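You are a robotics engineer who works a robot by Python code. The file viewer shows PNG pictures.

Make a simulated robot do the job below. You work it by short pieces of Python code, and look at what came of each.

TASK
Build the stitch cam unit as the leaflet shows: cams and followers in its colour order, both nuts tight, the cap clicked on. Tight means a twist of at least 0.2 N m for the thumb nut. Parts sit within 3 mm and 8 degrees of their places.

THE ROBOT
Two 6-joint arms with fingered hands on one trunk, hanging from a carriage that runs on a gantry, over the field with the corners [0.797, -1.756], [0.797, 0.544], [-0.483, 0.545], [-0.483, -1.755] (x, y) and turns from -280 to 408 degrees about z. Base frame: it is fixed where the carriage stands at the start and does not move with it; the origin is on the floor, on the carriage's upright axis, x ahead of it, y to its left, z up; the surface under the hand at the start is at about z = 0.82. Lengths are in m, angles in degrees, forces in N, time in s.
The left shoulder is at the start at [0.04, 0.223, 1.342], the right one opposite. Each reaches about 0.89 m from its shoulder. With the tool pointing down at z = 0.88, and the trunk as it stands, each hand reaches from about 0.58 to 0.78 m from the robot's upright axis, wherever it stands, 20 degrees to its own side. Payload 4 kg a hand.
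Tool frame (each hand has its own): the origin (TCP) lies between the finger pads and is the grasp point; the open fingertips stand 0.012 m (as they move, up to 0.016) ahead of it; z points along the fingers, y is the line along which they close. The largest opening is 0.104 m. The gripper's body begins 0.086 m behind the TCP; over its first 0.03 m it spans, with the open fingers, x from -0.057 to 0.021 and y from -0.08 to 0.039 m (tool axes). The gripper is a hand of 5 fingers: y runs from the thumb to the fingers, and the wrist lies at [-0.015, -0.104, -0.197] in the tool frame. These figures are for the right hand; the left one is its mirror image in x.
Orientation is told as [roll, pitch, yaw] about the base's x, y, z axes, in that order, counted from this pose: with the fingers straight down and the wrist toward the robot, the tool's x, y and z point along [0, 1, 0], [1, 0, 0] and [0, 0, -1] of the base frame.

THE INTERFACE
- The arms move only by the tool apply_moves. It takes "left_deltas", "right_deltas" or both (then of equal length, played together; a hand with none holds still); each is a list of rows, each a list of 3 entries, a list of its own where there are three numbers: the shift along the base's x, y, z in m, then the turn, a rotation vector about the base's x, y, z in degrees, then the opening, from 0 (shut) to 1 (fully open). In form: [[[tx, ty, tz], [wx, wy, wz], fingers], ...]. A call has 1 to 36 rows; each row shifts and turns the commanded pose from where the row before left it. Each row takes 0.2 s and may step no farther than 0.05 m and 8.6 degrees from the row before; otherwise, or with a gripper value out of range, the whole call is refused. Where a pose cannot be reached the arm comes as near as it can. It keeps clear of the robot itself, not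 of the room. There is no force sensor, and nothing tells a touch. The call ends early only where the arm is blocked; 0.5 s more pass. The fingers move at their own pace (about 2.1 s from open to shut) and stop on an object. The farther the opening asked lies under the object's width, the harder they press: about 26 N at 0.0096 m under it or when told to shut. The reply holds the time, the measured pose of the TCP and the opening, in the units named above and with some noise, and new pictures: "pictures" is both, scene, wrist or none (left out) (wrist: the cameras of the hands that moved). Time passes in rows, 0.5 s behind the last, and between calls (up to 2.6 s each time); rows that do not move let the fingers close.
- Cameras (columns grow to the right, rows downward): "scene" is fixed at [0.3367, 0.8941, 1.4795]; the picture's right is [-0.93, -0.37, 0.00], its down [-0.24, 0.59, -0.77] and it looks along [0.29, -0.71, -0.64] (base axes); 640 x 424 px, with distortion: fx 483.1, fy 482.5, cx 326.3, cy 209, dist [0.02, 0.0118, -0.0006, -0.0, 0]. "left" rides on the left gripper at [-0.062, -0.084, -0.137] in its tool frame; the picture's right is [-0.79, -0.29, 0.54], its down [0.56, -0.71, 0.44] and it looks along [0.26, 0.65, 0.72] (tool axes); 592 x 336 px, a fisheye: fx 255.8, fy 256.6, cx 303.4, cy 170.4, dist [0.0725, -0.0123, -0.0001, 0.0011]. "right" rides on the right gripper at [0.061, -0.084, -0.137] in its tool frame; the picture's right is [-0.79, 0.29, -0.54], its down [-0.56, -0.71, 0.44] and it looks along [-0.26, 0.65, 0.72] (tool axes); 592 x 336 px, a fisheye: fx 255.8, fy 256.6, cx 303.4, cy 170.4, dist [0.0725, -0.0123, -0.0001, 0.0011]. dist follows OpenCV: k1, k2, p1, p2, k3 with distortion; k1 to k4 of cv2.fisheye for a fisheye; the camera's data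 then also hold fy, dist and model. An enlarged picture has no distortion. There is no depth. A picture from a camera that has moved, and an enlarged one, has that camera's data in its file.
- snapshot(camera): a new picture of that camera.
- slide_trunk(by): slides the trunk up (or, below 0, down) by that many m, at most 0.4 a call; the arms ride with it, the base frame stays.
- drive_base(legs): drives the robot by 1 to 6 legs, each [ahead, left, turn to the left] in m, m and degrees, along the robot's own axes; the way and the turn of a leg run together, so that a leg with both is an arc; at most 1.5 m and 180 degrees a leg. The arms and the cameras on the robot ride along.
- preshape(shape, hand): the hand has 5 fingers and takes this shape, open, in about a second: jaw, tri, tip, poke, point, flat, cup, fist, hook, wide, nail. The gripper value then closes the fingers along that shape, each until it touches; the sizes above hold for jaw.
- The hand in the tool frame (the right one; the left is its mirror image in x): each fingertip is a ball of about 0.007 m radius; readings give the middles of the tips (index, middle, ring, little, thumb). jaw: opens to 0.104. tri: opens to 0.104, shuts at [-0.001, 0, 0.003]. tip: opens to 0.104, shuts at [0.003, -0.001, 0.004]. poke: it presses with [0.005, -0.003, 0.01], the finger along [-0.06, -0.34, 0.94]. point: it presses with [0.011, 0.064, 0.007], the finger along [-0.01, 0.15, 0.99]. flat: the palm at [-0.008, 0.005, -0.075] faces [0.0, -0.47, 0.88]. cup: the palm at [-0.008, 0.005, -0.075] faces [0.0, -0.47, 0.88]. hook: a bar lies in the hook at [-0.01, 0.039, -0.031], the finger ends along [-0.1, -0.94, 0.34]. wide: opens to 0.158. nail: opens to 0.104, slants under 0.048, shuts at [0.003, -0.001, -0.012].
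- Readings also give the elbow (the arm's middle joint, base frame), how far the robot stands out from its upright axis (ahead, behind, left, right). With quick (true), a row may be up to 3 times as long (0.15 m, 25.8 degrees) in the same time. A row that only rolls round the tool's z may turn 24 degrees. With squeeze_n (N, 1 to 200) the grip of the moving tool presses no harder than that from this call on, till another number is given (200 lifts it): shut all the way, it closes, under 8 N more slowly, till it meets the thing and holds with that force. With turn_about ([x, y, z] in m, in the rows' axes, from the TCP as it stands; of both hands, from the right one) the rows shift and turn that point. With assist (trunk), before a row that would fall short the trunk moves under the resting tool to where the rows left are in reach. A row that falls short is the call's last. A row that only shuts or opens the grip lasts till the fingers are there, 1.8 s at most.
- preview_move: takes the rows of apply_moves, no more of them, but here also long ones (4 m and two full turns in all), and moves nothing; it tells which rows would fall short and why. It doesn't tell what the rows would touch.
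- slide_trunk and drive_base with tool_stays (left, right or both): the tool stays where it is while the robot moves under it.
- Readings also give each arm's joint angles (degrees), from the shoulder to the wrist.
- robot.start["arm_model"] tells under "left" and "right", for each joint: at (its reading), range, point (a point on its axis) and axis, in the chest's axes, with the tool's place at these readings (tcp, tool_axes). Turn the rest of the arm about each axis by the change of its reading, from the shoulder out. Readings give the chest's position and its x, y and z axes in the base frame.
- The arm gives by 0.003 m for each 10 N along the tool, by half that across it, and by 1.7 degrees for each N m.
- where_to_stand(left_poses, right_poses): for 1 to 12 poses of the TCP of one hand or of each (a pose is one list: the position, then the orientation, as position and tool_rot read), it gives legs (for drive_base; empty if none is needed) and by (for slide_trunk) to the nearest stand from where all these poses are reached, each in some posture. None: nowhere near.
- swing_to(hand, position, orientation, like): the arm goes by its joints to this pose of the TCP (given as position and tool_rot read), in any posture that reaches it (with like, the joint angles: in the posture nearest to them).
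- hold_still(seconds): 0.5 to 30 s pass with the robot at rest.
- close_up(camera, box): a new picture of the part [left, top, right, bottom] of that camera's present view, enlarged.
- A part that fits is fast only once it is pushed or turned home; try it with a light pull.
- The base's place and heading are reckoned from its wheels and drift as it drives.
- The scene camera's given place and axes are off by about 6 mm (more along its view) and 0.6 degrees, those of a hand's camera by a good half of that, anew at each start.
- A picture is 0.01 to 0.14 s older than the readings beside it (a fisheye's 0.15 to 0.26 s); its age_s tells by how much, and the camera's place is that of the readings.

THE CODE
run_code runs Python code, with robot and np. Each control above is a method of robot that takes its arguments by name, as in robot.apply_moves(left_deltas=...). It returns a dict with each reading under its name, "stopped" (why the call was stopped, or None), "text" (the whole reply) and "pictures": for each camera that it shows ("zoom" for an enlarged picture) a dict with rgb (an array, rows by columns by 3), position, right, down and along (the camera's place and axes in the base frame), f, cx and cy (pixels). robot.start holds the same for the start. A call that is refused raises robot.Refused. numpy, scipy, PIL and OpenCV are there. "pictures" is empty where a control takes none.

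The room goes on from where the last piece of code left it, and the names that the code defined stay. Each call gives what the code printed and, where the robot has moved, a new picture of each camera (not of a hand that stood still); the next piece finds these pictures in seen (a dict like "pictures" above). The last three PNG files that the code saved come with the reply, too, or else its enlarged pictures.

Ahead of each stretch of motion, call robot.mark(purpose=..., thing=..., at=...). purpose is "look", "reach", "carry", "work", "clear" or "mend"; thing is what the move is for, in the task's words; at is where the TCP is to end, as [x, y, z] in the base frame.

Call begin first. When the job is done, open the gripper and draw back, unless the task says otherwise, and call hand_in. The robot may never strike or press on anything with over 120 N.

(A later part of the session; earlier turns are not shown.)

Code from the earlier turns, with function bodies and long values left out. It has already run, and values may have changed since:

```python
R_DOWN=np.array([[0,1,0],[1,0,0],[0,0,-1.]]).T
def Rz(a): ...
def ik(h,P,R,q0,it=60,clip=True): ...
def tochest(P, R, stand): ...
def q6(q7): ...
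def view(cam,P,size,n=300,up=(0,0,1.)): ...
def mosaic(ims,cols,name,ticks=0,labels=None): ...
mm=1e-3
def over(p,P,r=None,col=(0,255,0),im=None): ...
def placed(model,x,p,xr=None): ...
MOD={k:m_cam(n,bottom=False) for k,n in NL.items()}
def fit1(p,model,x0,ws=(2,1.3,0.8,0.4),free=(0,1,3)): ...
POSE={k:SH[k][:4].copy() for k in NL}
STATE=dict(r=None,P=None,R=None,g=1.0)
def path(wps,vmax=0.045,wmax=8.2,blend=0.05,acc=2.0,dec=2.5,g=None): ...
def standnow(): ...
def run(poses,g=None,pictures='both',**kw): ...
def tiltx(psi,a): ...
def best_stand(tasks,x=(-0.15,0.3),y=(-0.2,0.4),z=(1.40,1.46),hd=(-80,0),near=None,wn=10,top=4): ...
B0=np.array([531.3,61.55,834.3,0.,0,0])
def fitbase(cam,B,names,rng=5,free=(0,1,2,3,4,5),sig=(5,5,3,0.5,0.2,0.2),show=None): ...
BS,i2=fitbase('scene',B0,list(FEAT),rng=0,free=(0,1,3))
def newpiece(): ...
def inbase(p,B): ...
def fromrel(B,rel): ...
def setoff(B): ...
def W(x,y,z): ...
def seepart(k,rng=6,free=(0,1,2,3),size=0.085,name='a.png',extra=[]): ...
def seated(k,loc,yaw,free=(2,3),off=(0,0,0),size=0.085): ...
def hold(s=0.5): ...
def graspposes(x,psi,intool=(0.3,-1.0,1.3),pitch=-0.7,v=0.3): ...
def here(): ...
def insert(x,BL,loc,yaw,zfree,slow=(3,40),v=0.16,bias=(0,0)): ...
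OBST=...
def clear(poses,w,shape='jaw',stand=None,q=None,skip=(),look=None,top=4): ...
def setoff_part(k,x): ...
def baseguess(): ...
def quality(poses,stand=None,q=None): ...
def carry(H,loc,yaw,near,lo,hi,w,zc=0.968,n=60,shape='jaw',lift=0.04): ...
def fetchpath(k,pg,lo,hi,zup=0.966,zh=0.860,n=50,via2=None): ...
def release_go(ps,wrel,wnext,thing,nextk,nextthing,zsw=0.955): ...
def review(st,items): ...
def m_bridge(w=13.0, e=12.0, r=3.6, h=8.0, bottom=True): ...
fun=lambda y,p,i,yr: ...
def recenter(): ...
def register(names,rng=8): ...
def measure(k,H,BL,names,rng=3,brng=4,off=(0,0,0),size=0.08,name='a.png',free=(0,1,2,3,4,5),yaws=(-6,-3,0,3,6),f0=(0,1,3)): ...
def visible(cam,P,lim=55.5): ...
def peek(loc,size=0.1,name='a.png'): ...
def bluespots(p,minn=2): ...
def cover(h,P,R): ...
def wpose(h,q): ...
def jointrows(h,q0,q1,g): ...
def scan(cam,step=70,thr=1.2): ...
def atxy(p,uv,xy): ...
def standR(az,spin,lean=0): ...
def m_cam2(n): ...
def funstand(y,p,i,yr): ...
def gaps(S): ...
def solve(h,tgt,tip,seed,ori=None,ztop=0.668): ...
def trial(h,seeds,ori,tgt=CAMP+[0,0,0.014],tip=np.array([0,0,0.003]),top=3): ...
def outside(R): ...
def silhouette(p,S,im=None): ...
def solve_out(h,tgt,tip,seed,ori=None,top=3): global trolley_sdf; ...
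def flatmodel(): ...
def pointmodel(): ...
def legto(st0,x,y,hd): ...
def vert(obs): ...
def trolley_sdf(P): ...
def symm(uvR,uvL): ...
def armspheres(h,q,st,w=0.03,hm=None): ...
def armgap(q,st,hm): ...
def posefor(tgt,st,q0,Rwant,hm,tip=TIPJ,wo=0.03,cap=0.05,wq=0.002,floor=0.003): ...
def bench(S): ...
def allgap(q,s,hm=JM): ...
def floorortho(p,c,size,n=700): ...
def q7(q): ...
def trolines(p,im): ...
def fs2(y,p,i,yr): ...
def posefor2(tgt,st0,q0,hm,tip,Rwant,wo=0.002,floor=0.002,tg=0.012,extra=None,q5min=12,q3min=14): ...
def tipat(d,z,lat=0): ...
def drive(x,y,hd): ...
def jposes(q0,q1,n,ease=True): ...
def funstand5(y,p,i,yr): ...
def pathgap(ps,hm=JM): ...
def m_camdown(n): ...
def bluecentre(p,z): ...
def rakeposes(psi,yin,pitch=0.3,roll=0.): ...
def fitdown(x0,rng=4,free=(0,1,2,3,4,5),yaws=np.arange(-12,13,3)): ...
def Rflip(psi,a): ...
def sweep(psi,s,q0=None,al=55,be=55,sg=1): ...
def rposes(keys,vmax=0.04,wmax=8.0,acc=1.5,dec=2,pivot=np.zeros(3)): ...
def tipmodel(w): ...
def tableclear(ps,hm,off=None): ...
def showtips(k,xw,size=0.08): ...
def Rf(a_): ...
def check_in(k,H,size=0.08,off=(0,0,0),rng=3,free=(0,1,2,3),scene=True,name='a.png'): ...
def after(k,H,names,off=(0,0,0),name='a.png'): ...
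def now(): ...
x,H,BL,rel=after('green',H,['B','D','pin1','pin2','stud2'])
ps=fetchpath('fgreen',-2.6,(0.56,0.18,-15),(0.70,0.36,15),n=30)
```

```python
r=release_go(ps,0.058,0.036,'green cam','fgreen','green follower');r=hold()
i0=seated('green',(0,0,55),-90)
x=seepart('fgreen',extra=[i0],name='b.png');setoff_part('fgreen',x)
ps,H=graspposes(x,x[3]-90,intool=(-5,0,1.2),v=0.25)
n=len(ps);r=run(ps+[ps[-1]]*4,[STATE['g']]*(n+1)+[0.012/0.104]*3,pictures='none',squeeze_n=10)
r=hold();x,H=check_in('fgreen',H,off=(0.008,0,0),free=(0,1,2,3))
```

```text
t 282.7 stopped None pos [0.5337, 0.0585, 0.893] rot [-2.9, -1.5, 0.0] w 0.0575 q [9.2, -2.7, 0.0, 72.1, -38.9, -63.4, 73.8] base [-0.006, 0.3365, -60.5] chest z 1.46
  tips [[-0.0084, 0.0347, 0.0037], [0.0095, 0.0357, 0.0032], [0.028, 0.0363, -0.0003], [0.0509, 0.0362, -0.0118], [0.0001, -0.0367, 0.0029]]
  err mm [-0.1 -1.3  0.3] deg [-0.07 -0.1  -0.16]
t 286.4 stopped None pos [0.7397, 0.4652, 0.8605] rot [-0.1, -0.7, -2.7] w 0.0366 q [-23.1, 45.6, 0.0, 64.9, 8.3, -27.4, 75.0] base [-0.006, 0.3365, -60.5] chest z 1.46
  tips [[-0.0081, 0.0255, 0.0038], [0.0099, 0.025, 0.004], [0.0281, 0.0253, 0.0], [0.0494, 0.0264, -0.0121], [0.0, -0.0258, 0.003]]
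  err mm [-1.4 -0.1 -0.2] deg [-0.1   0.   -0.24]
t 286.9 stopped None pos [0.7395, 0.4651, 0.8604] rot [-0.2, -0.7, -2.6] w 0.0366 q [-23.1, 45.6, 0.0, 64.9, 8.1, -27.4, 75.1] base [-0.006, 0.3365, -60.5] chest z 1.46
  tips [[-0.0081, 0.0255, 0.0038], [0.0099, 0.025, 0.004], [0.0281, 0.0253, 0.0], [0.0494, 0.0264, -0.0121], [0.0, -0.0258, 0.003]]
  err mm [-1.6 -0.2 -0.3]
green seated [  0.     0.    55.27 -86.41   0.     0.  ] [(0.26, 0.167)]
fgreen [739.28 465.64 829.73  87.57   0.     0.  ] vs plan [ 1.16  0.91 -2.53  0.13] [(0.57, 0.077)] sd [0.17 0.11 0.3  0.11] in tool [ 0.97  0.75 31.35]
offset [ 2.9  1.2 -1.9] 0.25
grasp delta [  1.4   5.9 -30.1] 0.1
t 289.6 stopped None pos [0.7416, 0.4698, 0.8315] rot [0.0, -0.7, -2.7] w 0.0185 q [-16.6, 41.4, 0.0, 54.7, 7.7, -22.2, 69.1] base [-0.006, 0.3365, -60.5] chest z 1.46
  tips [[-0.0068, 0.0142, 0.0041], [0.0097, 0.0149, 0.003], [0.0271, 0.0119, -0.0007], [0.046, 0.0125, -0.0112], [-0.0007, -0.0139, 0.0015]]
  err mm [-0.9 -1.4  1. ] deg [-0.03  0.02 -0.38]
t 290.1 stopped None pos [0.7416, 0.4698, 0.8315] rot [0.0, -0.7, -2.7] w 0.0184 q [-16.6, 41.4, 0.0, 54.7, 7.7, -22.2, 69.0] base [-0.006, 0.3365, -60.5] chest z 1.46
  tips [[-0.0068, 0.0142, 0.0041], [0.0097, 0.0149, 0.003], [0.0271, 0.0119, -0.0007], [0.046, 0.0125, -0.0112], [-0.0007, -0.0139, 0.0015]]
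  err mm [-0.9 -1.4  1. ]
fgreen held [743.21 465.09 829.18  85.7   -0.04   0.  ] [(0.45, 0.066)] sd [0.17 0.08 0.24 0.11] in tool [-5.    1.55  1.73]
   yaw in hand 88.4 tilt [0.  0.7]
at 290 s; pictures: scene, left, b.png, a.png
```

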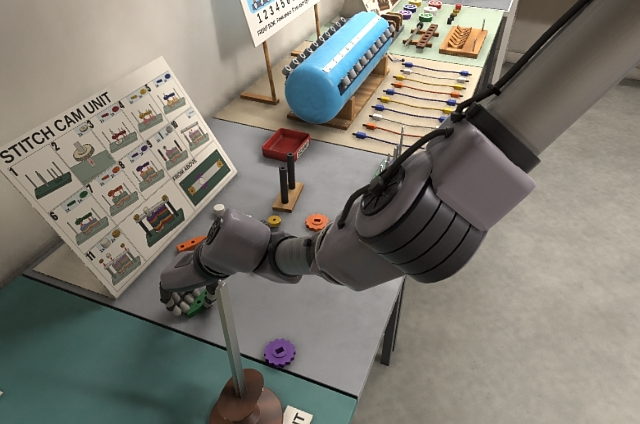

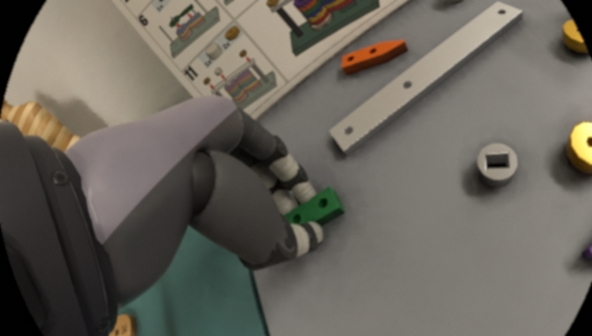

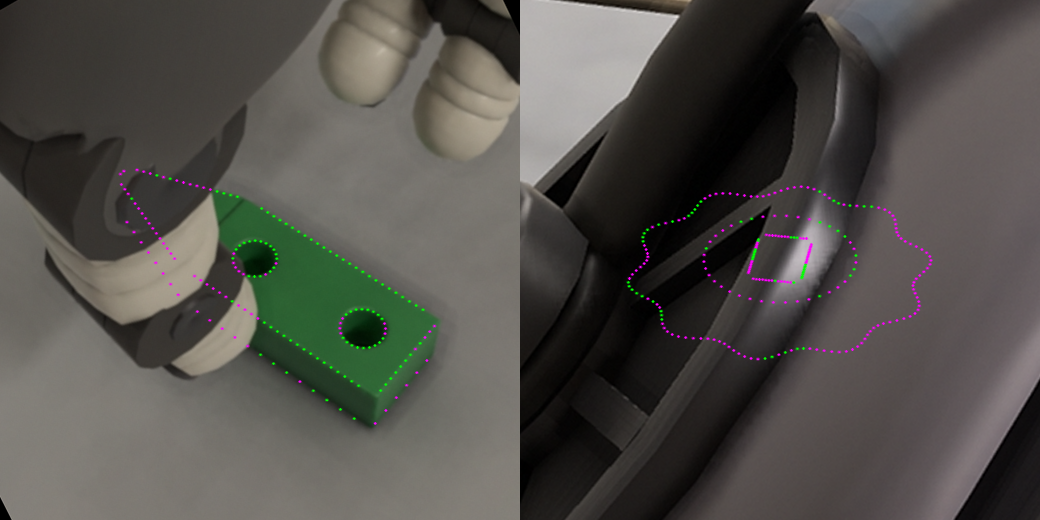

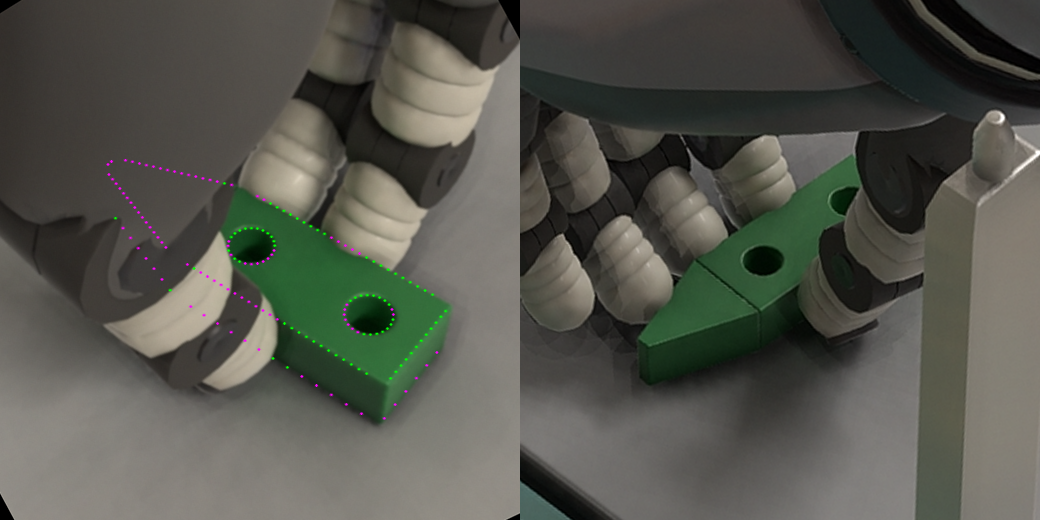

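```python
OFFB=(np.array([1.9,0.5,0.9])*mm,0.2);STATE['off'],STATE['dyaw']=OFFB[0].copy(),OFFB[1]
ps=carry(H,(0,-66.7,104),90,0,(0.59,0.05,-10),(0.66,0.25,10),0.018,n=24)
m_=quality(ps);print(m_)
if m_[0]>5:
    robot.mark(purpose='carry',thing='green follower',at=[0.531,0.0,0.890])
    r=run(ps);r=hold()
    x,H,BL,rel=measure('fgreen',H,baseguess(),['B','C','D','stud2','stud1'],off=(0.005,0,0))
```

```text
to [0.5315 0.0003 0.9409] 1.8
via [  0.591   0.109 -10.   ] margin 13 dq 8 rows 18 length 0.58
rows 18 margin 16@15 dq 8 err 0.0000 q [ 20.  -7.  67. -42. -72.  72.] | fingers-pin1 12@17, fingers-shaft 12@17, thumb-pin1 15@17, fingers-pin2 18@17 | sight arm 129, barrel 77, cam 144
(np.float64(13.279342410223013), np.float64(8.113423711006412))
t 294.2 stopped None pos [0.5299, 0.0003, 0.9401] rot [-0.2, -0.6, 1.2] w 0.0167 q [19.5, -6.8, 0.0, 66.9, -41.9, -71.9, 71.5] base [-0.006, 0.3365, -60.5] chest z 1.46
  tips [[-0.007, 0.0143, 0.0031], [0.0091, 0.0143, 0.0049], [0.0271, 0.0119, 0.0013], [0.046, 0.0125, -0.0112], [-0.0007, -0.0139, 0.0015]]
  err mm [-1.6 -0.  -0.8] deg [-0.2   0.09 -0.63]
t 294.7 stopped None pos [0.53, 0.0004, 0.9402] rot [-0.3, -0.6, 1.2] w 0.0159 q [19.5, -6.8, 0.0, 67.0, -41.9, -71.9, 71.5] base [-0.006, 0.3365, -60.5] chest z 1.46
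  tips [[-0.0083, 0.0137, 0.0042], [0.0091, 0.0143, 0.0049], [0.0271, 0.0119, 0.0013], [0.0454, 0.0102, -0.0123], [-0.0007, -0.0139, 0.0015]]
  err mm [-1.5  0.1 -0.7]
left base [530.38  61.24 834.18   0.09   0.04   0.01] sd [0.04 0.03 0.06 0.02 0.02 0.03] {'B': 0.95, 'C': 1.0, 'D': 1.0, 'stud2': 0.88, 'stud1': 0.94}
hand [ -1.31 -66.26 104.68  89.52  -0.27  -0.03] [(0.53, 0.089)] scene [ -1.31 -67.71 104.68  88.74  -0.27  -0.03] [(0.61, 0.112)] tri [ -1.64 -66.53 105.34] gap 0.18
fgreen JOINT rel [ -1.79 -66.79 105.52  90.4    1.29   1.34] [(0.51, 0.109), (0.77, 0.062)] sd [0.02 0.03 0.02 0.06 0.06 0.22] in tool [-5.71  0.66  0.89]
at 295 s; pictures: scene, left, a.png
```

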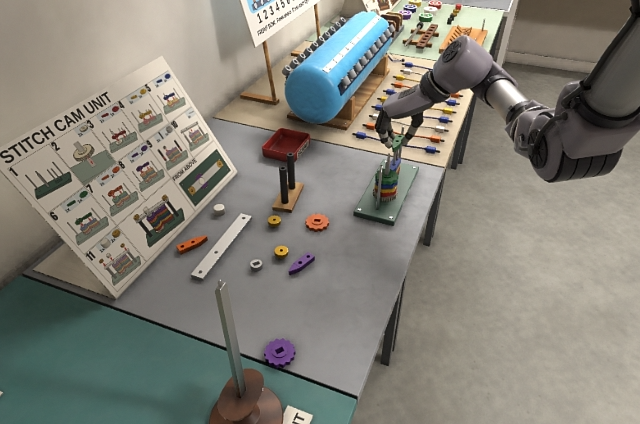

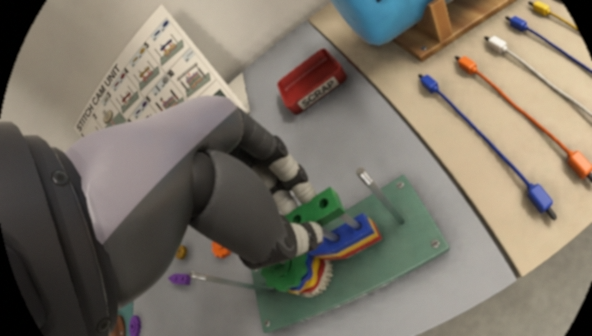

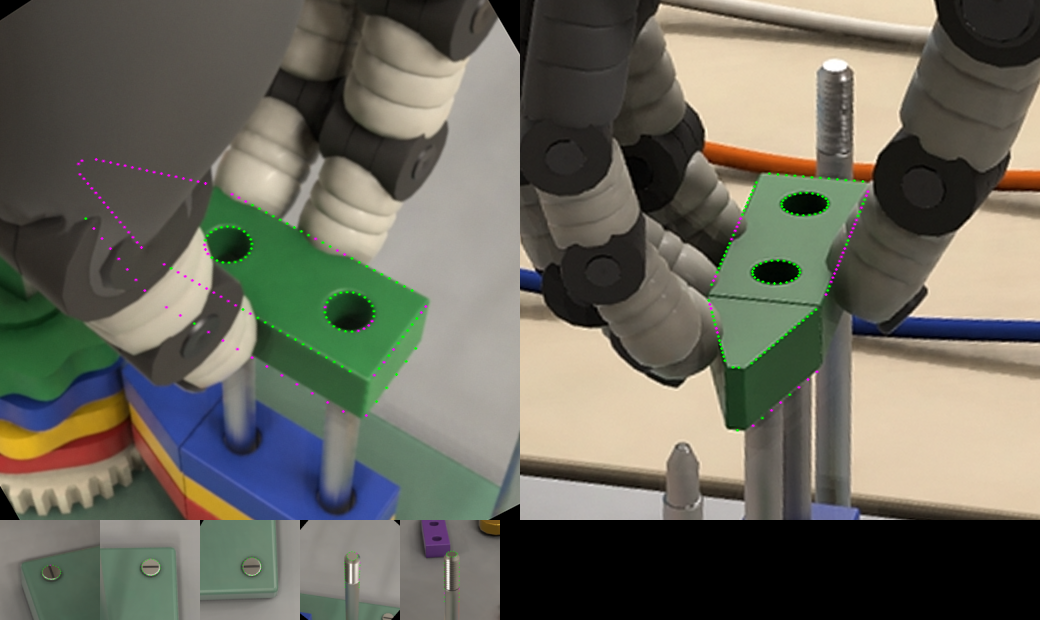

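```python
setoff(BL)
ps=insert(x,BL,(0,-66.8,55.6),90,4,slow=(3,28));clear(ps,0.018,skip=('pin1','pin2'))
r=run(ps,pictures='none');r=hold()
x,H,BL,rel=after('fgreen',H,['B','C','D','stud2','stud1'],off=(0.005,0,0))
```

```text
offset cmd-world [ 2.8 -0.2  0.2] 0.54
insert delta [  1.8   0.  -50.1] -0.39 [-1.3  -1.33  0.  ]
rows 7 margin 16@0 dq 3 err 0.0000 q [ 20.  -6.  56. -45. -63.  80.] | fingers-shaft 8@4, palm-shaft 21@6, fingers-stud2 34@0, palm-stud2 39@6
t 296.5 stopped None pos [0.5308, 0.0014, 0.8905] rot [-1.2, -2.0, 1.3] w 0.0159 q [19.8, -5.9, 0.0, 56.2, -45.0, -62.9, 79.9] base [-0.006, 0.3365, -60.5] chest z 1.46
  tips [[-0.0083, 0.0137, 0.0042], [0.0091, 0.0143, 0.0049], [0.0271, 0.0119, 0.0013], [0.0454, 0.0102, -0.0123], [-0.0007, -0.0139, 0.0015]]
  err mm [-2.5  1.1 -0.3] deg [ 0.13  0.   -0.15]
t 297.0 stopped None pos [0.5307, 0.0016, 0.8902] rot [-1.2, -2.0, 1.3] w 0.0159 q [19.8, -5.9, 0.0, 56.2, -45.0, -62.9, 80.0] base [-0.006, 0.3365, -60.5] chest z 1.46
  tips [[-0.0083, 0.0137, 0.0042], [0.0091, 0.0143, 0.0049], [0.0271, 0.0119, 0.0013], [0.0454, 0.0102, -0.0123], [-0.0007, -0.0139, 0.0015]]
  err mm [-2.6  1.3 -0.6]
left base [531.4   61.31 834.44  -0.11   0.1    0.03] sd [0.04 0.03 0.07 0.02 0.02 0.05] {'B': 0.8, 'C': 0.95, 'D': 1.0, 'stud2': 0.78, 'stud1': 0.0}
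hand [  0.26 -66.44  55.39  90.47   0.34   0.1 ] [(0.42, 0.049)] scene [  0.49 -66.15  55.39  90.15   0.34   0.1 ] [(0.55, 0.111)] tri [  0.48 -66.36  55.2 ] gap 0.15
fgreen JOINT rel [  0.44 -66.43  55.23  89.61  -0.17   0.54] [(0.41, 0.099), (0.57, 0.113)] sd [0.03 0.03 0.04 0.11 0.13 0.25] in tool [-5.87  0.55  1.05]
at 297 s; pictures: scene, left, a.png
```

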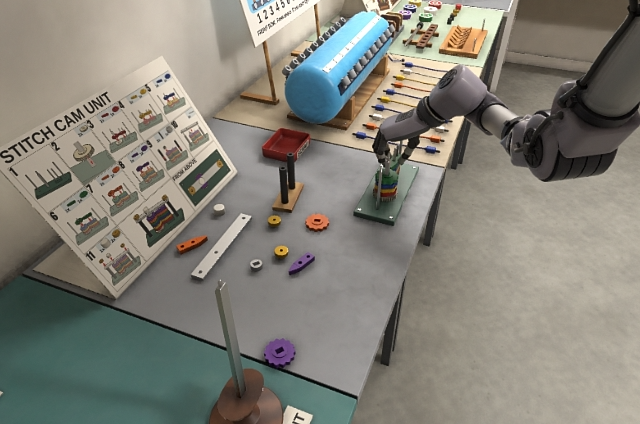

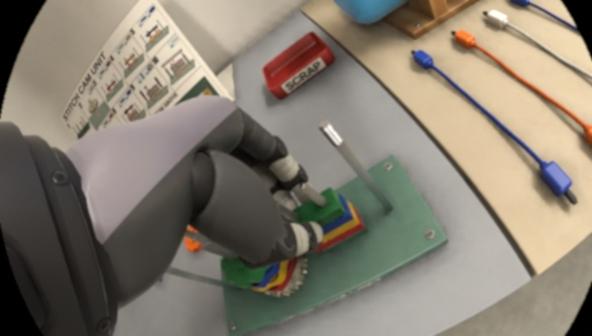

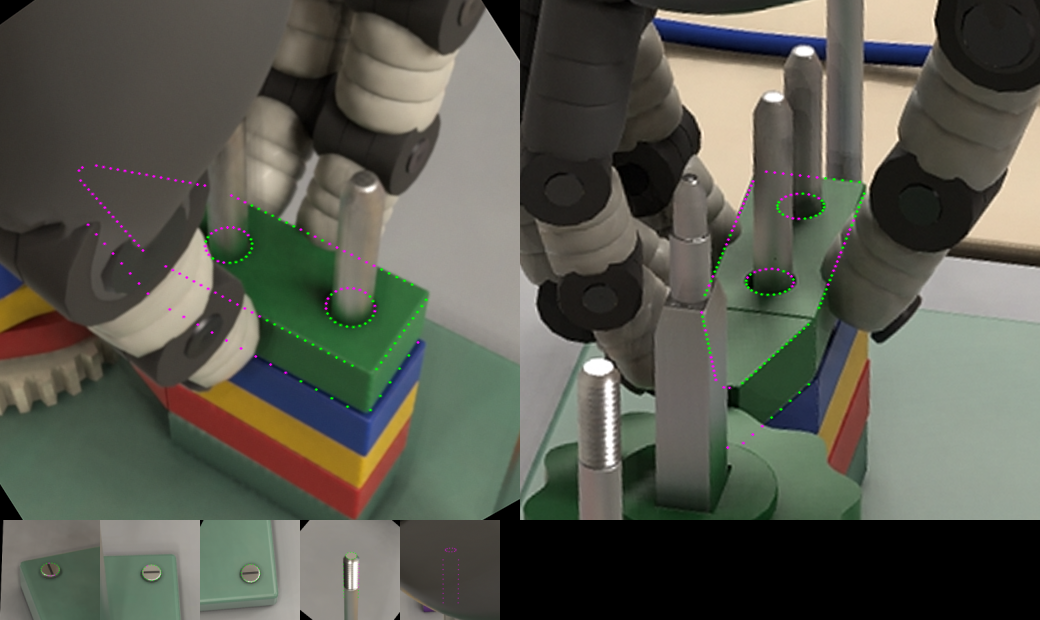

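```python
setoff(BL)
cand={}
for pg,pp in ((-90.6,-15),(-60.6,15)):
    print('==',pg)
    ps=fetchpath('orange',pg,(0.55,0.08,-60),(0.64,0.2,0),n=24,zup=0.968);clear(ps,0.064,skip=('shaft','pin1','pin2'));clear(ps[:7],0.032);cand[pg]=ps
    with Sim() as s_:
        s_.go(ps);ps1=path([(W(0.6374,0.1976,0.832),STATE['psi'],0.3,here())]);s_.go(ps1,0.062)
        Hs=(np.array([1,-0.5,1.2])*mm,R_DOWN.T@Rz(14.4-pg));ps2=carry(Hs,(0,0,123),90,pp,(0.56,0.1,-70),(0.63,0.2,0),0.042,n=24)
        s_.go(ps2);ps3=path([(STATE['P']-[0,0,0.057],STATE['psi'],0.3,here())]);s_.go(ps3,0.045,skip=('shaft',))
```

```text
offset cmd-world [ 2.3 -0.7  0.4] 0.15
== -90.6
via [  0.569   0.081 -25.148] margin 16 dq 15 rows 17 length 0.34
rows 17 margin 16@2 dq 15 err 0.0000 q [  4.  36.  68.  69. -52. -58.] | thumb-stud1 11@6, fingers-sp1 25@16, palm-sp1 35@16, fingers-sp2 42@15
rows 7 margin 16@2 dq 11 err 0.0000 q [  4.  10.  94. -10. -66.  34.] | thumb-pin1 13@0, fingers-shaft 14@1, fingers-pin1 14@0, thumb-shaft 15@4
rows 5 margin 56@4 dq 3 err 0.0000 q [  8.  33.  59.  71. -51. -65.] | fingers-sp1 22@3, palm-sp1 25@4, fingers-sp2 42@0, palm-sp2 61@4
to [0.5338 0.0598 0.9589] -14.8
via [  0.594   0.1   -27.061] margin 22 dq 16 rows 14 length 0.25
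rows 14 margin 22@12 dq 16 err 0.0000 q [  8.  -1.  89. -28. -71.  49.] | thumb-shaft 20@13, thumb-stud1 20@10, fingers-shaft 22@13, fingers-sp1 22@0 | sight arm 102, barrel 64, cam 131
rows 7 margin 22@0 dq 2 err 0.0000 q [  7.  -1.  78. -30. -61.  55.] | fingers-stud1 36@5, palm-stud1 37@6, fingers-pin1 38@3, thumb-stud1 47@1
== -60.6
via [  0.572   0.08  -16.036] margin 16 dq 12 rows 14 length 0.34
rows 14 margin 16@2 dq 12 err 0.0000 q [ -4.  31.  78.  38. -39. -10.] | fingers-sp1 8@12, thumb-stud1 14@6, palm-sp1 40@13, palm-stud2 44@0
rows 7 margin 16@2 dq 10 err 0.0000 q [  3.  13.  93.  -9. -65.  38.] | thumb-pin1 13@1, fingers-shaft 14@1, fingers-pin1 14@0, thumb-shaft 15@4
rows 5 margin 51@4 dq 2 err 0.0000 q [ -1.  28.  71.  40. -35. -16.] | fingers-sp1 9@0, palm-sp1 31@4, fingers-sp2 56@0, palm-sp2 77@4
to [0.5343 0.0601 0.9589] 15.2
via [0.56 0.1  0.  ] margin 18 dq 14 rows 14 length 0.24
rows 14 margin 18@12 dq 14 err 0.0000 q [ 15.  -5.  78. -41. -84.  78.] | thumb-stud1 3@8, fingers-sp1 15@1, thumb-shaft 20@13, fingers-shaft 22@13 | sight arm 132, barrel 84, cam 149
rows 7 margin 18@0 dq 2 err 0.0000 q [ 15.  -4.  67. -41. -76.  85.] | fingers-stud1 8@5, palm-stud1 26@6, thumb-pin1 44@3, fingers-pin1 53@3
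at 297 s; pictures: none, as the robot has not moved
```

```python
r=release_go(cand[-90.6],0.032,0.062,'green follower','orange','orange cam');r=hold()
i0=seated('fgreen',(0,-66.7,55),90,off=(0,0.005,0))
x=seepart('orange',extra=[i0],name='b.png');setoff_part('orange',x)
ps,H=graspposes(x,x[3]-105,intool=(0.5,-0.5,0.5),v=0.25)
n=len(ps);r=run(ps+[ps[-1]]*4,[STATE['g']]*(n+1)+[0.040/0.104]*3,pictures='none',squeeze_n=9)
r=hold();x,H=check_in('orange',H,free=(0,1,2,3,4,5))
```

```text
t 298.4 stopped None pos [0.5307, 0.0015, 0.8903] rot [-1.2, -2.0, 1.3] w 0.0315 q [19.8, -5.9, 0.0, 56.2, -45.0, -62.9, 79.9] base [-0.006, 0.3365, -60.5] chest z 1.46
  tips [[-0.0074, 0.0235, 0.0047], [0.0098, 0.0225, 0.0037], [0.0281, 0.0227, 0.0019], [0.0482, 0.024, -0.0117], [-0.0005, -0.0239, 0.0027]]
  err mm [-2.6  1.2 -0.5] deg [ 0.13  0.   -0.15]
t 302.2 stopped None pos [0.6375, 0.1956, 0.8583] rot [0.1, -0.8, -90.7] w 0.063 q [4.6, 35.8, 0.0, 67.2, 69.6, -51.7, -58.7] base [-0.006, 0.3365, -60.5] chest z 1.46
  tips [[-0.0098, 0.0391, 0.004], [0.0104, 0.0381, 0.0043], [0.0288, 0.0382, -0.0001], [0.0506, 0.0377, -0.0121], [0.0002, -0.0389, 0.0034]]
  err mm [-2.2 -1.3 -2.1] deg [-0.1  -0.1  -0.25]
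t 302.7 stopped None pos [0.6376, 0.1954, 0.8586] rot [0.2, -0.8, -90.7] w 0.063 q [4.6, 35.8, 0.0, 67.4, 69.4, -51.7, -58.5] base [-0.006, 0.3365, -60.5] chest z 1.46
  tips [[-0.0098, 0.0391, 0.004], [0.0104, 0.0381, 0.0043], [0.0288, 0.0382, -0.0001], [0.0506, 0.0377, -0.0121], [0.0002, -0.0389, 0.0034]]
  err mm [-2.1 -1.5 -1.8]
fgreen seated [  0.   -66.7   54.86  90.06   0.     0.  ] [(0.24, 0.151)]
orange [637.49 197.52 831.56  14.9    0.     0.  ] vs plan [-0.32  1.2   1.03  0.53] [(0.91, 0.055)] sd [0.04 0.06 0.11 0.08] in tool [-0.43 -1.55 27.79]
offset [1.9 0.5 1.5] 0.78
grasp delta [ -0.8   0.7 -27.3] 0.6
t 305.6 stopped None pos [0.6369, 0.1962, 0.8324] rot [-0.3, -1.1, -90.1] w 0.0425 q [8.1, 33.5, 0.0, 59.1, 70.9, -50.5, -64.8] base [-0.006, 0.3365, -60.5] chest z 1.46
  tips [[-0.0082, 0.0285, 0.0041], [0.0109, 0.0289, 0.004], [0.0282, 0.0227, 0.0], [0.0477, 0.0226, -0.0122], [-0.0001, -0.0306, 0.0038]]
  err mm [-2.  -1.4 -0.7] deg [-0.42  0.11 -0.26]
t 306.1 stopped None pos [0.6369, 0.1963, 0.8323] rot [-0.3, -1.0, -90.1] w 0.0424 q [8.1, 33.5, 0.0, 59.1, 70.9, -50.5, -64.8] base [-0.006, 0.3365, -60.5] chest z 1.46
  tips [[-0.0082, 0.0285, 0.0041], [0.0109, 0.0289, 0.004], [0.0282, 0.0227, 0.0], [0.0477, 0.0226, -0.0122], [-0.0001, -0.0306, 0.0038]]
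  err mm [-2.  -1.3 -0.8]
orange held [638.34 197.35 830.87  14.3    0.13  -0.04] [(0.73, 0.047)] sd [0.08 0.13 0.19 0.11 0.15 0.16] in tool [0.91 0.21 0.97]
   yaw in hand 104.5 tilt [0.4 1.1]
at 306 s; pictures: scene, left, b.png, a.png
```

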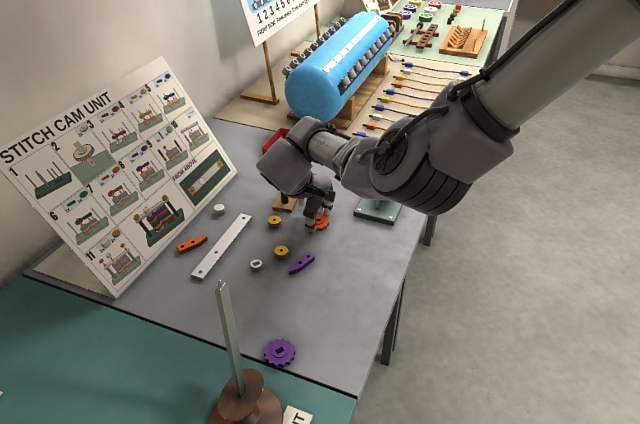

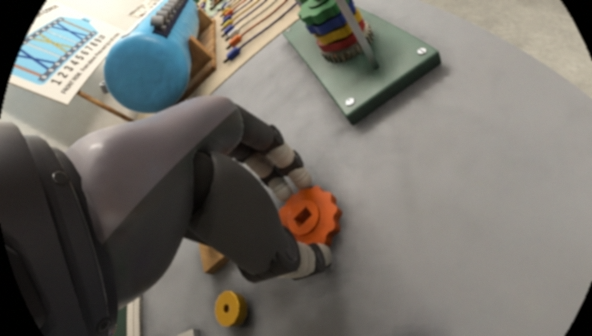

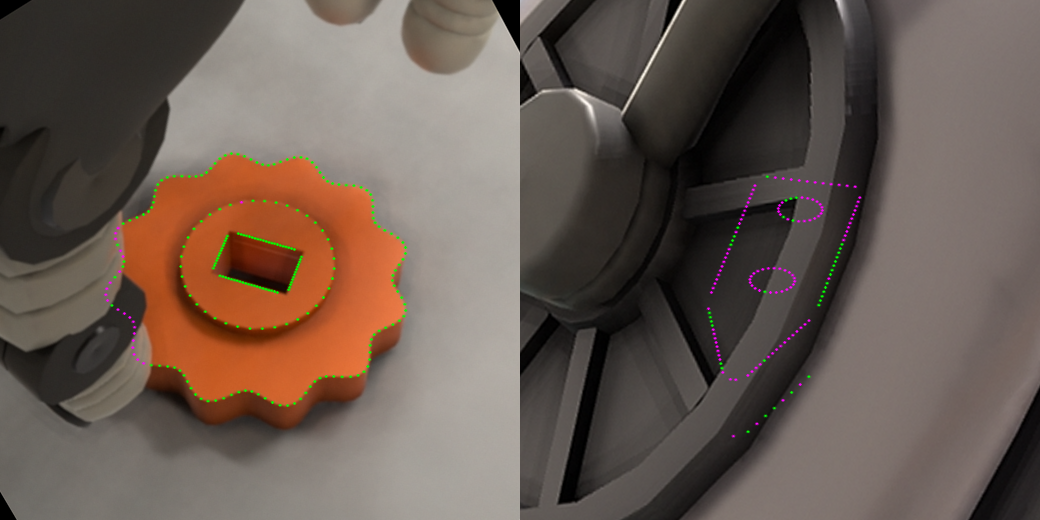

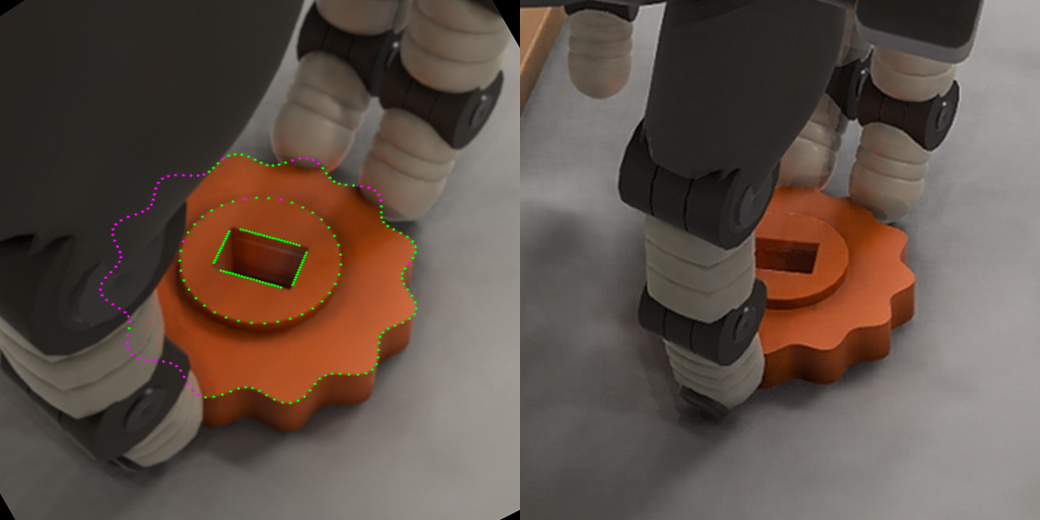

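```python
STATE['off'],STATE['dyaw']=OFFB[0].copy(),OFFB[1]
ps=carry(H,(0,0,123.5),90,-15,(0.57,0.1,-60),(0.62,0.16,-20),0.043,n=20)
m_=quality(ps);print(m_)
if m_[0]>5:
    robot.mark(purpose='carry',thing='orange cam',at=[0.531,0.0616,0.901])
    r=run(ps);r=hold()
    x,H,BL,rel=measure('orange',H,baseguess(),['B','D','pin1','pin2','stud2','C'],f0=(0,1,2,3,4,5))
```

```text
to [0.5328 0.0612 0.9597] -14.3
via [  0.573   0.1   -24.374] margin 21 dq 16 rows 14 length 0.24
rows 14 margin 21@12 dq 16 err 0.0000 q [  7.  -2.  89. -30. -70.  50.] | thumb-stud1 11@9, thumb-shaft 20@13, fingers-sp1 22@0, fingers-shaft 22@13 | sight arm 103, barrel 63, cam 131
(np.float64(21.366755623904638), np.float64(16.037507477659986))
t 309.4 stopped None pos [0.5317, 0.0602, 0.9576] rot [-0.5, -1.2, -14.3] w 0.0427 q [6.9, -1.6, 0.0, 88.9, -29.8, -69.4, 50.2] base [-0.006, 0.3365, -60.5] chest z 1.46
  tips [[-0.0082, 0.0285, 0.0041], [0.0101, 0.0279, 0.0042], [0.0282, 0.0227, 0.0], [0.0477, 0.0226, -0.0122], [-0.0001, -0.0306, 0.0038]]
  err mm [-1.1 -1.  -2.1] deg [-0.11 -0.07 -0.02]
t 309.9 stopped None pos [0.5312, 0.0604, 0.9578] rot [-0.5, -1.2, -14.3] w 0.0371 q [6.8, -1.6, 0.0, 89.1, -29.7, -69.4, 50.1] base [-0.0061, 0.3365, -60.5] chest z 1.46
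  tips [[-0.007, 0.0232, 0.0028], [0.0102, 0.0249, 0.0022], [0.0282, 0.0227, 0.0], [0.0477, 0.0226, -0.0122], [-0.0016, -0.024, 0.0022]]
  err mm [-1.6 -0.8 -1.9]
left base [532.62  62.6  834.41   0.1    0.09  -0.34] sd [0.04 0.02 0.07 0.02 0.02 0.04] {'B': 1.0, 'D': 1.0, 'pin1': 0.78, 'pin2': 0.81, 'stud2': 0.94, 'C': 0.7}
hand [ -0.54   3.44 119.59  82.7    1.11  -0.89] [(0.17, 0.133)] scene [ -1.75   9.39 125.33  82.5    1.41  -1.59] [(0.21, 0.136)] tri [ -0.76   3.06 120.92] gap 1.23
orange JOINT rel [ -0.32   2.87 120.95  82.96   0.43  -0.54] [(0.13, 0.143), (0.22, 0.152)] sd [0.04 0.05 0.04 0.15 0.12 0.14] in tool [ 2.95 -1.09  2.17]
at 310 s; pictures: scene, left, a.png
```

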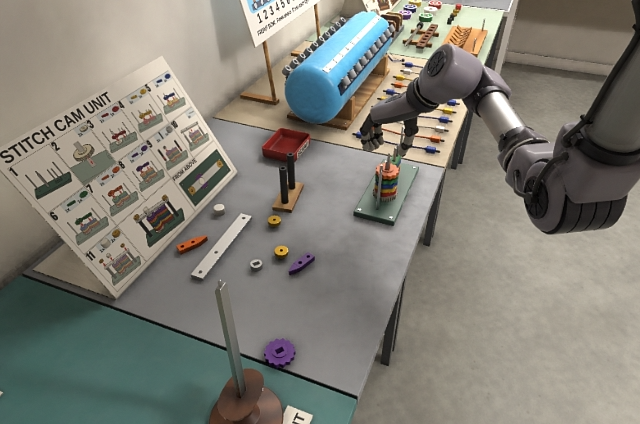

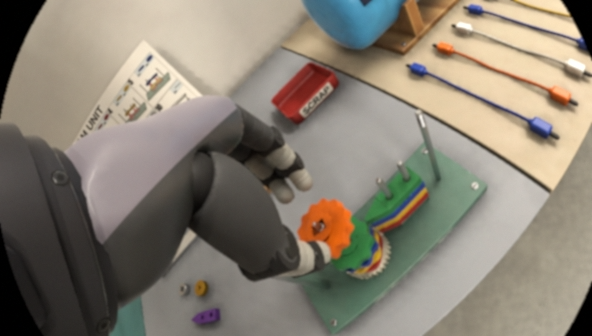

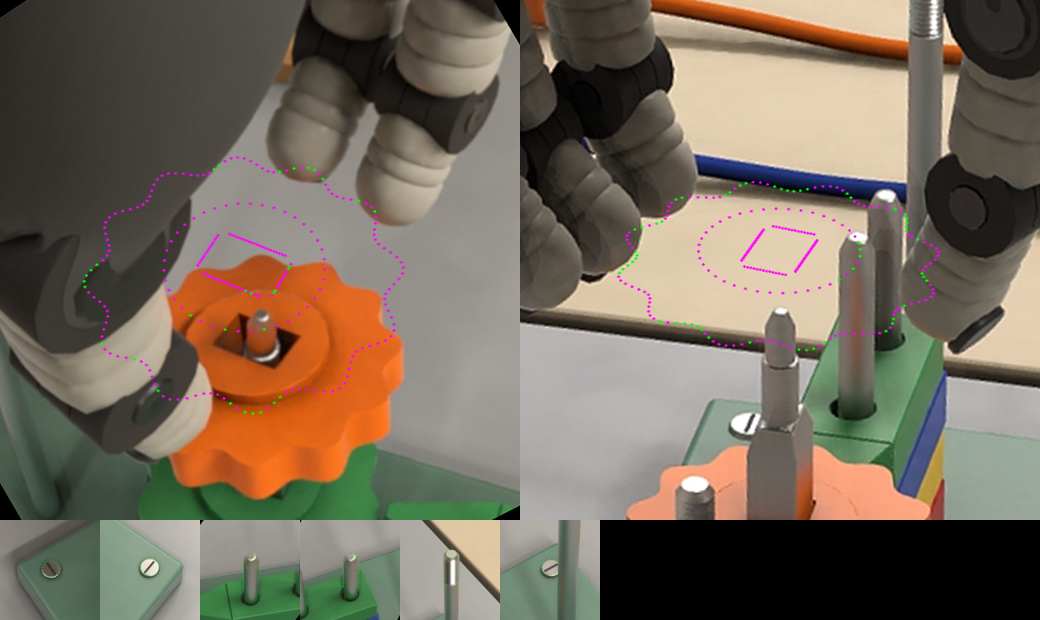

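```python
newpiece()
i0=seated('orange',(0,0,66),90,free=(0,1,2,3))
rel=np.r_[0,0,66,90,0,0];pl=inbase(view('left',fromrel(BL,rel)[:3]*mm,0.085,520),BL)
psn=inbase(view('scene',fromrel(BS,rel)[:3]*mm,0.085,520),BS)
o=fit1([pl,psn],MOD['orange'],rel,ws=(1.5,1,0.6,0.4,0.3),free=(0,1,2,3,4,5));print(np.round(o[0],2),o[1])
BS2,i2=fitbase('scene',BS,['A','B','D','stud1','shaft','stud2'],rng=0)
mosaic([i0,over(pl,placed(MOD['orange'],o[0],pl)[0],o[2][0]),view('scene',B0[:3]*mm+[0,-0.02,0.04],0.2,520)],3,'a.png')
```

```text
orange seated [ 1.08 -0.26 64.68 94.69  0.    0.  ] [(0.29, 0.151)]
[ 0.89 -0.31 65.46 93.35 -0.28  3.93] [(0.12, 0.181), (0.29, 0.148)]
scene base [531.28  61.6  834.27  -0.01   0.01   0.03] sd [0.06 0.26 0.18 0.01 0.02 0.02] {'A': 1.0, 'B': 0.95, 'D': 0.9, 'stud1': 1.0, 'shaft': 0.82, 'stud2': 0.97}
at 310 s; pictures: a.png
```

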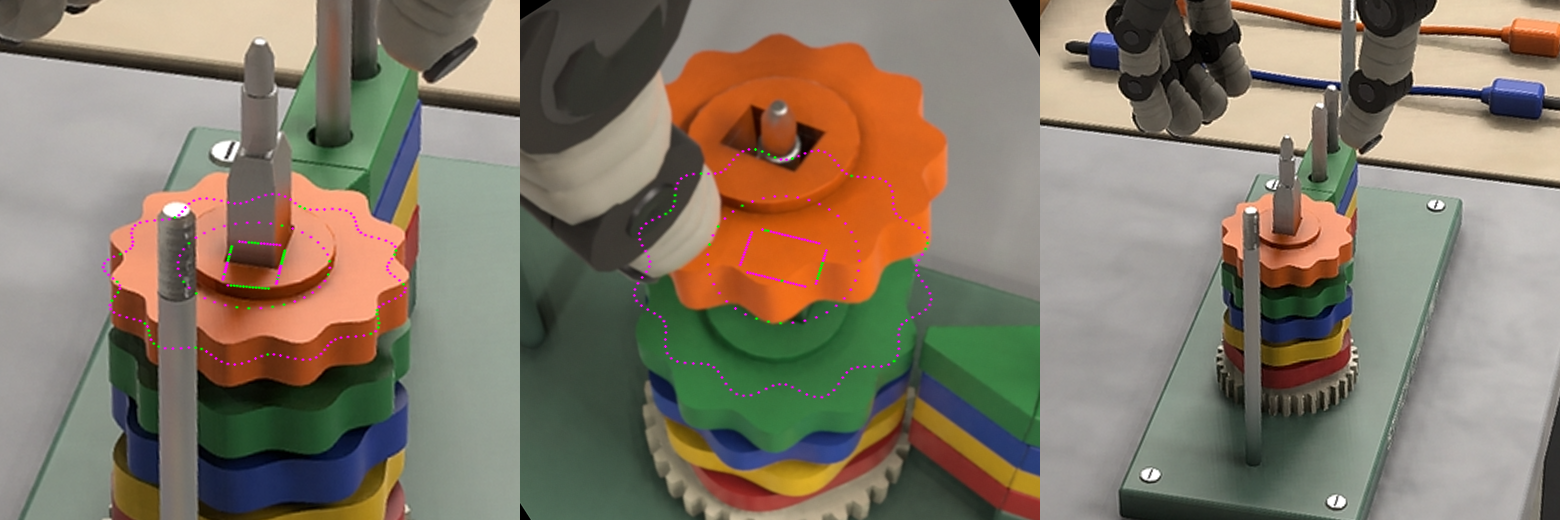

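```python
r=hold();newpiece()
i0=seated('orange',(0,0,66),90,free=(0,1,2,3))
rel=np.r_[0,0,66,90,0,0];pl=inbase(view('left',fromrel(BL,rel)[:3]*mm,0.085,520),BL)
psn=inbase(view('scene',fromrel(BS,rel)[:3]*mm,0.085,520),BS)
o=fit1([pl,psn],MOD['orange'],rel,ws=(1.5,1,0.6,0.4,0.3),free=(0,1,2,3,4,5));print(np.round(o[0],2),o[1])
mosaic([i0,over(pl,placed(MOD['orange'],o[0],pl)[0],o[2][0])],2,'a.png')
```

```text
t 310.8 stopped None pos [0.5318, 0.0603, 0.9578] rot [-0.5, -1.2, -14.3] w 0.0399 q [6.8, -1.6, 0.0, 89.0, -29.7, -69.4, 50.1] base [-0.006, 0.3365, -60.5] chest z 1.46
  tips [[-0.0076, 0.0274, 0.005], [0.0099, 0.0268, 0.0042], [0.0285, 0.0269, 0.0011], [0.0488, 0.028, -0.0128], [-0.0001, -0.0284, 0.0026]]
  err mm [-1.  -0.9 -1.9]
orange seated [ 0.02  0.84 66.38 89.62  0.    0.  ] [(0.77, 0.047)]
[ 0.07  0.15 65.85 89.44  0.08  0.31] [(0.68, 0.094), (0.66, 0.07)]
at 311 s; pictures: scene, a.png
```

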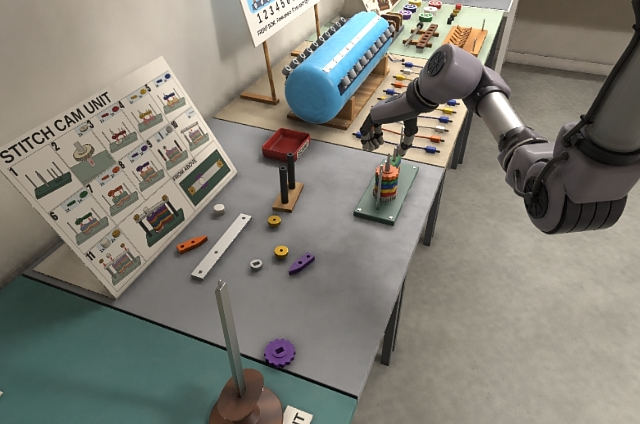

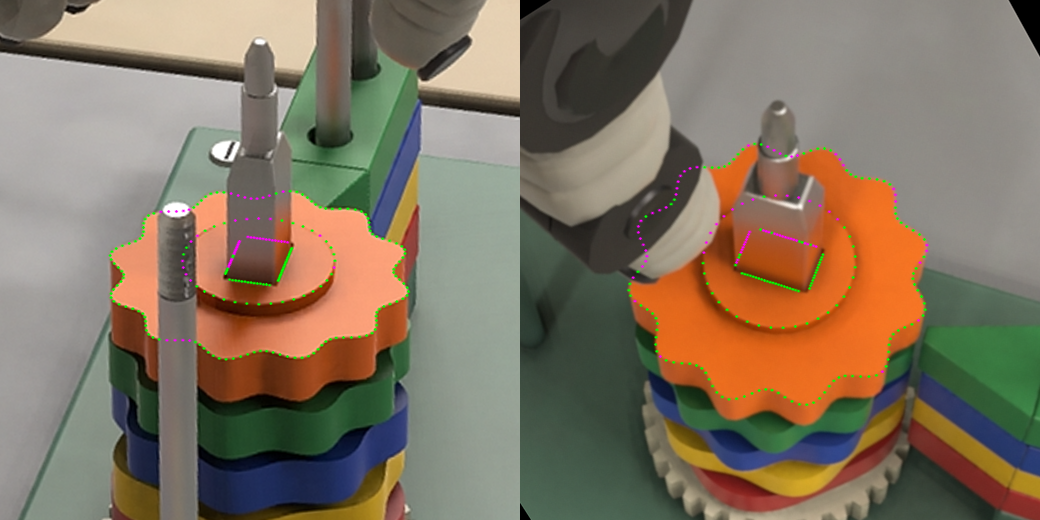

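```python
setoff(BL)
FO=POSE['forange'][:3]*mm;FOLP=np.array([0.5313,-0.005,0.90])
for st_ in [(0.25,0.5,1.46,-85),(0.2,0.4,1.46,-85),(0.15,0.3,1.46,-80),(0.1,0.3,1.46,-60),(0.03,0.14,1.46,-70)]:
    try: review(st_,[('pick',FO+[0,0,0.002],-32,0.036),('pickup',np.r_[FO[:2],0.9],-32,0.036),('hover',FOLP+[0,0,0.04],-180,0.018),('place',FOLP,-180,0.018)])
    except Exception as e: print(e)
s_=best_stand([(FO+[0,0,0.002],-32),(np.r_[FO[:2],0.9],-32),(FOLP+[0,0,0.04],-180),(FOLP,-180)],x=(-0.1,0.4),y=(0,0.54),hd=(-110,-50),near=standnow(),top=6)
```

```text
offset cmd-world [1.  0.  2.2] 0.28
(0.25, 0.5, 1.46, -85)
   pick -32 rows 1 margin 25@0 dq 0 err 0.0000 q [-41.  37.  83. -18. -31.  96.] | fingers-leaflet 3@0, palm-leaflet 34@0 | sight arm 33, barrel 20, cam 64
   pickup -32 rows 1 margin 11@0 dq 0 err 0.0000 q [-55.  52.  98. -15. -38. 110.] | fingers-leaflet 37@0, palm-leaflet 69@0 | sight arm 48, barrel 27, cam 71
   hover -180 rows 1 margin 16@0 dq 0 err 0.0000 q [ 31.   8.  63.  43. -99. -94.] | fingers-stud2 9@0, fingers-pin1 13@0 | sight arm 26, barrel 101, cam 128
   place -180 rows 1 margin 23@0 dq 0 err 0.0000 q [  34.    7.   51.   42.  -92. -100.] | fingers-pin2 7@0, fingers-pin1 7@0 | sight arm 52, barrel 100, cam 126
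(0.2, 0.4, 1.46, -85)
   pick -32 rows 1 margin -4@0 dq 0 err 0.0000 q [-53.  59.  81. 168.  22. -65.] | fingers-leaflet 3@0, palm-leaflet 34@0 | sight arm 37, barrel 20, cam 64
   pickup -32 rows 1 margin -7@0 dq 0 err 0.0000 q [-73.  64.  84. -48. -25. 161.] | fingers-leaflet 37@0, palm-leaflet 69@0 | sight arm 48, barrel 27, cam 71
   hover -180 rows 1 margin 13@0 dq 0 err 0.0000 q [  13.   19.   88.   57. -102.  -88.] | fingers-stud2 9@0, fingers-pin1 13@0 | sight arm 15, barrel 101, cam 128
   place -180 rows 1 margin 17@0 dq 0 err 0.0000 q [ 14.  17.  79.  53. -98. -94.] | fingers-pin2 7@0, fingers-pin1 7@0 | sight arm 18, barrel 100, cam 126
(0.15, 0.3, 1.46, -80)
   pick -32 rows 1 margin 14@0 dq 0 err 0.0000 q [-52.  59.  70. 150.   9. -52.] | fingers-leaflet 3@0, palm-leaflet 34@0 | sight arm 37, barrel 20, cam 64
   pickup -32 rows 1 margin -10@0 dq 0 err 0.0000 q [-76.  77.  88. 140.  27. -18.] | fingers-leaflet 37@0, palm-leaflet 69@0 | sight arm 48, barrel 27, cam 71
   hover -180 rows 1 margin 14@0 dq 0 err 0.0000 q [   2.   27.   98.   65. -101.  -90.] | fingers-stud2 9@0, fingers-pin1 13@0 | sight arm 11, barrel 101, cam 128
   place -180 rows 1 margin 16@0 dq 0 err 0.0000 q [  3.  24.  90.  61. -99. -96.] | fingers-pin2 7@0, fingers-pin1 7@0 | sight arm 9, barrel 100, cam 126
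(0.1, 0.3, 1.46, -60)
   pick -32 rows 1 margin 56@0 dq 0 err 0.0000 q [-10.  43.  59.  46. -21.   9.] | fingers-leaflet 3@0, palm-leaflet 34@0 | sight arm 36, barrel 20, cam 64
   pickup -32 rows 1 margin 42@0 dq 0 err 0.0000 q [-24.  53.  76.  37. -23.  32.] | fingers-leaflet 37@0, palm-leaflet 69@0 | sight arm 37, barrel 27, cam 71
   hover -180 rows 1 margin 2@0 dq 0 err 0.0000 q [  29.    3.   67.   37. -113. -113.] | fingers-stud2 9@0, fingers-pin1 13@0 | sight arm 26, barrel 101, cam 128
   place -180 rows 1 margin 9@0 dq 0 err 0.0000 q [  31.    3.   56.   35. -106. -118.] | fingers-pin2 7@0, fingers-pin1 7@0 | sight arm 56, barrel 100, cam 126
(0.03, 0.14, 1.46, -70)
   pick -32 rows 1 margin 20@0 dq 0 err 0.1235 q [-18.  54.  22. 141. -36. -69.] | fingers-leaflet 3@0, palm-leaflet 34@0 | sight arm 52, barrel 20, cam 64
   pickup -32 rows 1 margin 16@0 dq 0 err 0.0516 q [-27.  51.  18. -20.  39.  94.] | fingers-leaflet 37@0, palm-leaflet 69@0 | sight arm 42, barrel 27, cam 71
   hover -180 rows 1 margin 16@0 dq 0 err 0.0000 q [  -5.   43.   94.   79.  -99. -105.] | fingers-stud2 9@0, fingers-pin1 13@0 | sight arm 29, barrel 101, cam 128
   place -180 rows 1 margin 16@0 dq 0 err 0.0000 q [  -2.   38.   86.   72.  -99. -111.] | fingers-pin2 7@0, fingers-pin1 7@0 | sight arm 42, barrel 100, cam 126
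[  0.22   0.5    1.44 -80.  ] [22. 18. 15. 19.]
[  0.24   0.48   1.46 -80.  ] [20. 17. 16. 17.]
[  0.26   0.48   1.46 -80.  ] [22. 17. 15. 21.]
[  0.24   0.46   1.46 -75.  ] [20. 22. 14. 17.]
[  0.24   0.5    1.44 -80.  ] [24. 18. 15. 22.]
[  0.28   0.48   1.46 -80.  ] [23. 17. 16. 20.]
at 311 s; pictures: none, as the robot has not moved
```

```python
STATE['off'],STATE['dyaw']=OFFB[0].copy(),OFFB[1]
S2=np.array([0.24,0.47,1.46,-78.])
def ridepose(Pw,psi,st1):
    st0=standnow();dh=st0[3]-st1[3];return Rz(dh)@(np.array(Pw)-st1[:3])+st0[:3],psi+dh
def polegap(ps,w=0.03,q=None):
    s=standnow();q=q6(STATE['r']['left_joint angles']) if q is None else q;b=(9,)
    for i,(P,R,_) in enumerate(ps):
        q,e=ik('left',*tochest(P,R,s),q,clip=False);S=armspheres('left',q,s,w=w)[0]
        for k,v in S.items():
            d=(np.linalg.norm(v[:,None,:3]-OBST['pole'][None,:,:3],axis=2)-v[:,3:4]-OBST['pole'][None,:,3]).min()
            if d<b[0]: b=(d,k,i)
    print('pole %.0f'%(b[0]/mm),b[1:])
Pr,pr_=ridepose(W(0.835,0.355,0.945),-32,S2);print(Pr,pr_)
ps=path([([*STATE['P'][:2],0.972],STATE['psi'],0.6,here()),([0.56,0.2,0.972],pr_,1,tiltx(pr_,-0.7)),(Pr,pr_,1,tiltx(pr_,-0.7))],blend=[0.01,0.05])
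with Sim() as s_:
    polegap(ps);s_.go(ps,0.034)
    st0=standnow();qq=q6(STATE['r']['left_joint angles'])
    for t in np.linspace(0,1,7):
        s=st0+(S2-st0)*t;S=armspheres('left',qq,s)[0];A=np.vstack(list(S.values()));print('%.0f'%((np.linalg.norm(A[:,None,:3]-OBST['pole'][None,:,:3],axis=2)-A[:,3:4]-OBST['pole'][None,:,3]).min()/mm),end=' ')
    s_.drive(S2,0.034)
    ps1=path([(W(FO[0]-0.004,FO[1]-0.006,0.86),-32,0.7,tiltx(-32,-0.7)),(W(FO[0]-0.004,FO[1]-0.006,0.833),-32,0.3,tiltx(-32,-0.7))]);polegap(ps1);s_.go(ps1,0.03)
    Hs=(np.array([7,0,1.6])*mm,R_DOWN.T@Rz(-90));ps2=carry(Hs,(0,-66.7,104),90,-180,(0.6,0.12,-140),(0.8,0.3,-60),0.018,n=40);polegap(ps2)
    s_.go(ps2);ps3=path([(STATE['P']-[0,0,0.038],STATE['psi'],0.3,here())]);s_.go(ps3,0.018,top=6);polegap(ps3)
```

```text
[0.5968 0.4064 0.9459] -14.5
pole 111 ('wrist', 10)
rows 11 margin 6@10 dq 15 err 0.0000 q [-60.  64. 106. -14. -42. 116.] | thumb-stud1 20@2, thumb-shaft 20@0, fingers-shaft 22@0, fingers-stud1 32@2
111 81 66 72 95 126 159 drive -> [0.837 0.356 0.946] -32 nearest 69 ('fingers', 'leaflet')
pole 41 ('fore', 7)
rows 8 margin 9@0 dq 11 err 0.0000 q [-34.  35.  83. -14. -30.  82.] | fingers-leaflet 9@7, palm-leaflet 39@7, arm-pole 45@7, thumb-leaflet 59@7
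to [0.5332 0.0023 0.9408] -179.8
via [  0.606   0.12  -89.937] margin 10 dq 14 rows 24 length 0.53
rows 24 margin 10@20 dq 14 err 0.0000 q [  31.    2.   64.   38. -101.  -97.] | arm-pole -23@7, fingers-stud2 9@23, thumb-pin1 13@23, fingers-pin1 13@23 | sight arm 10, barrel 99, cam 126
pole -13 ('elbow', 7)
rows 6 margin 14@0 dq 3 err 0.0000 q [  33.    2.   54.   37.  -95. -102.] | thumb-pin1 6@5, fingers-stud2 7@4, fingers-pin1 7@3, fingers-pin2 8@5, thumb-pin2 14@5, palm-stud2 29@5
pole 245 ('upper', 0)
at 311 s; pictures: none, as the robot has not moved
```

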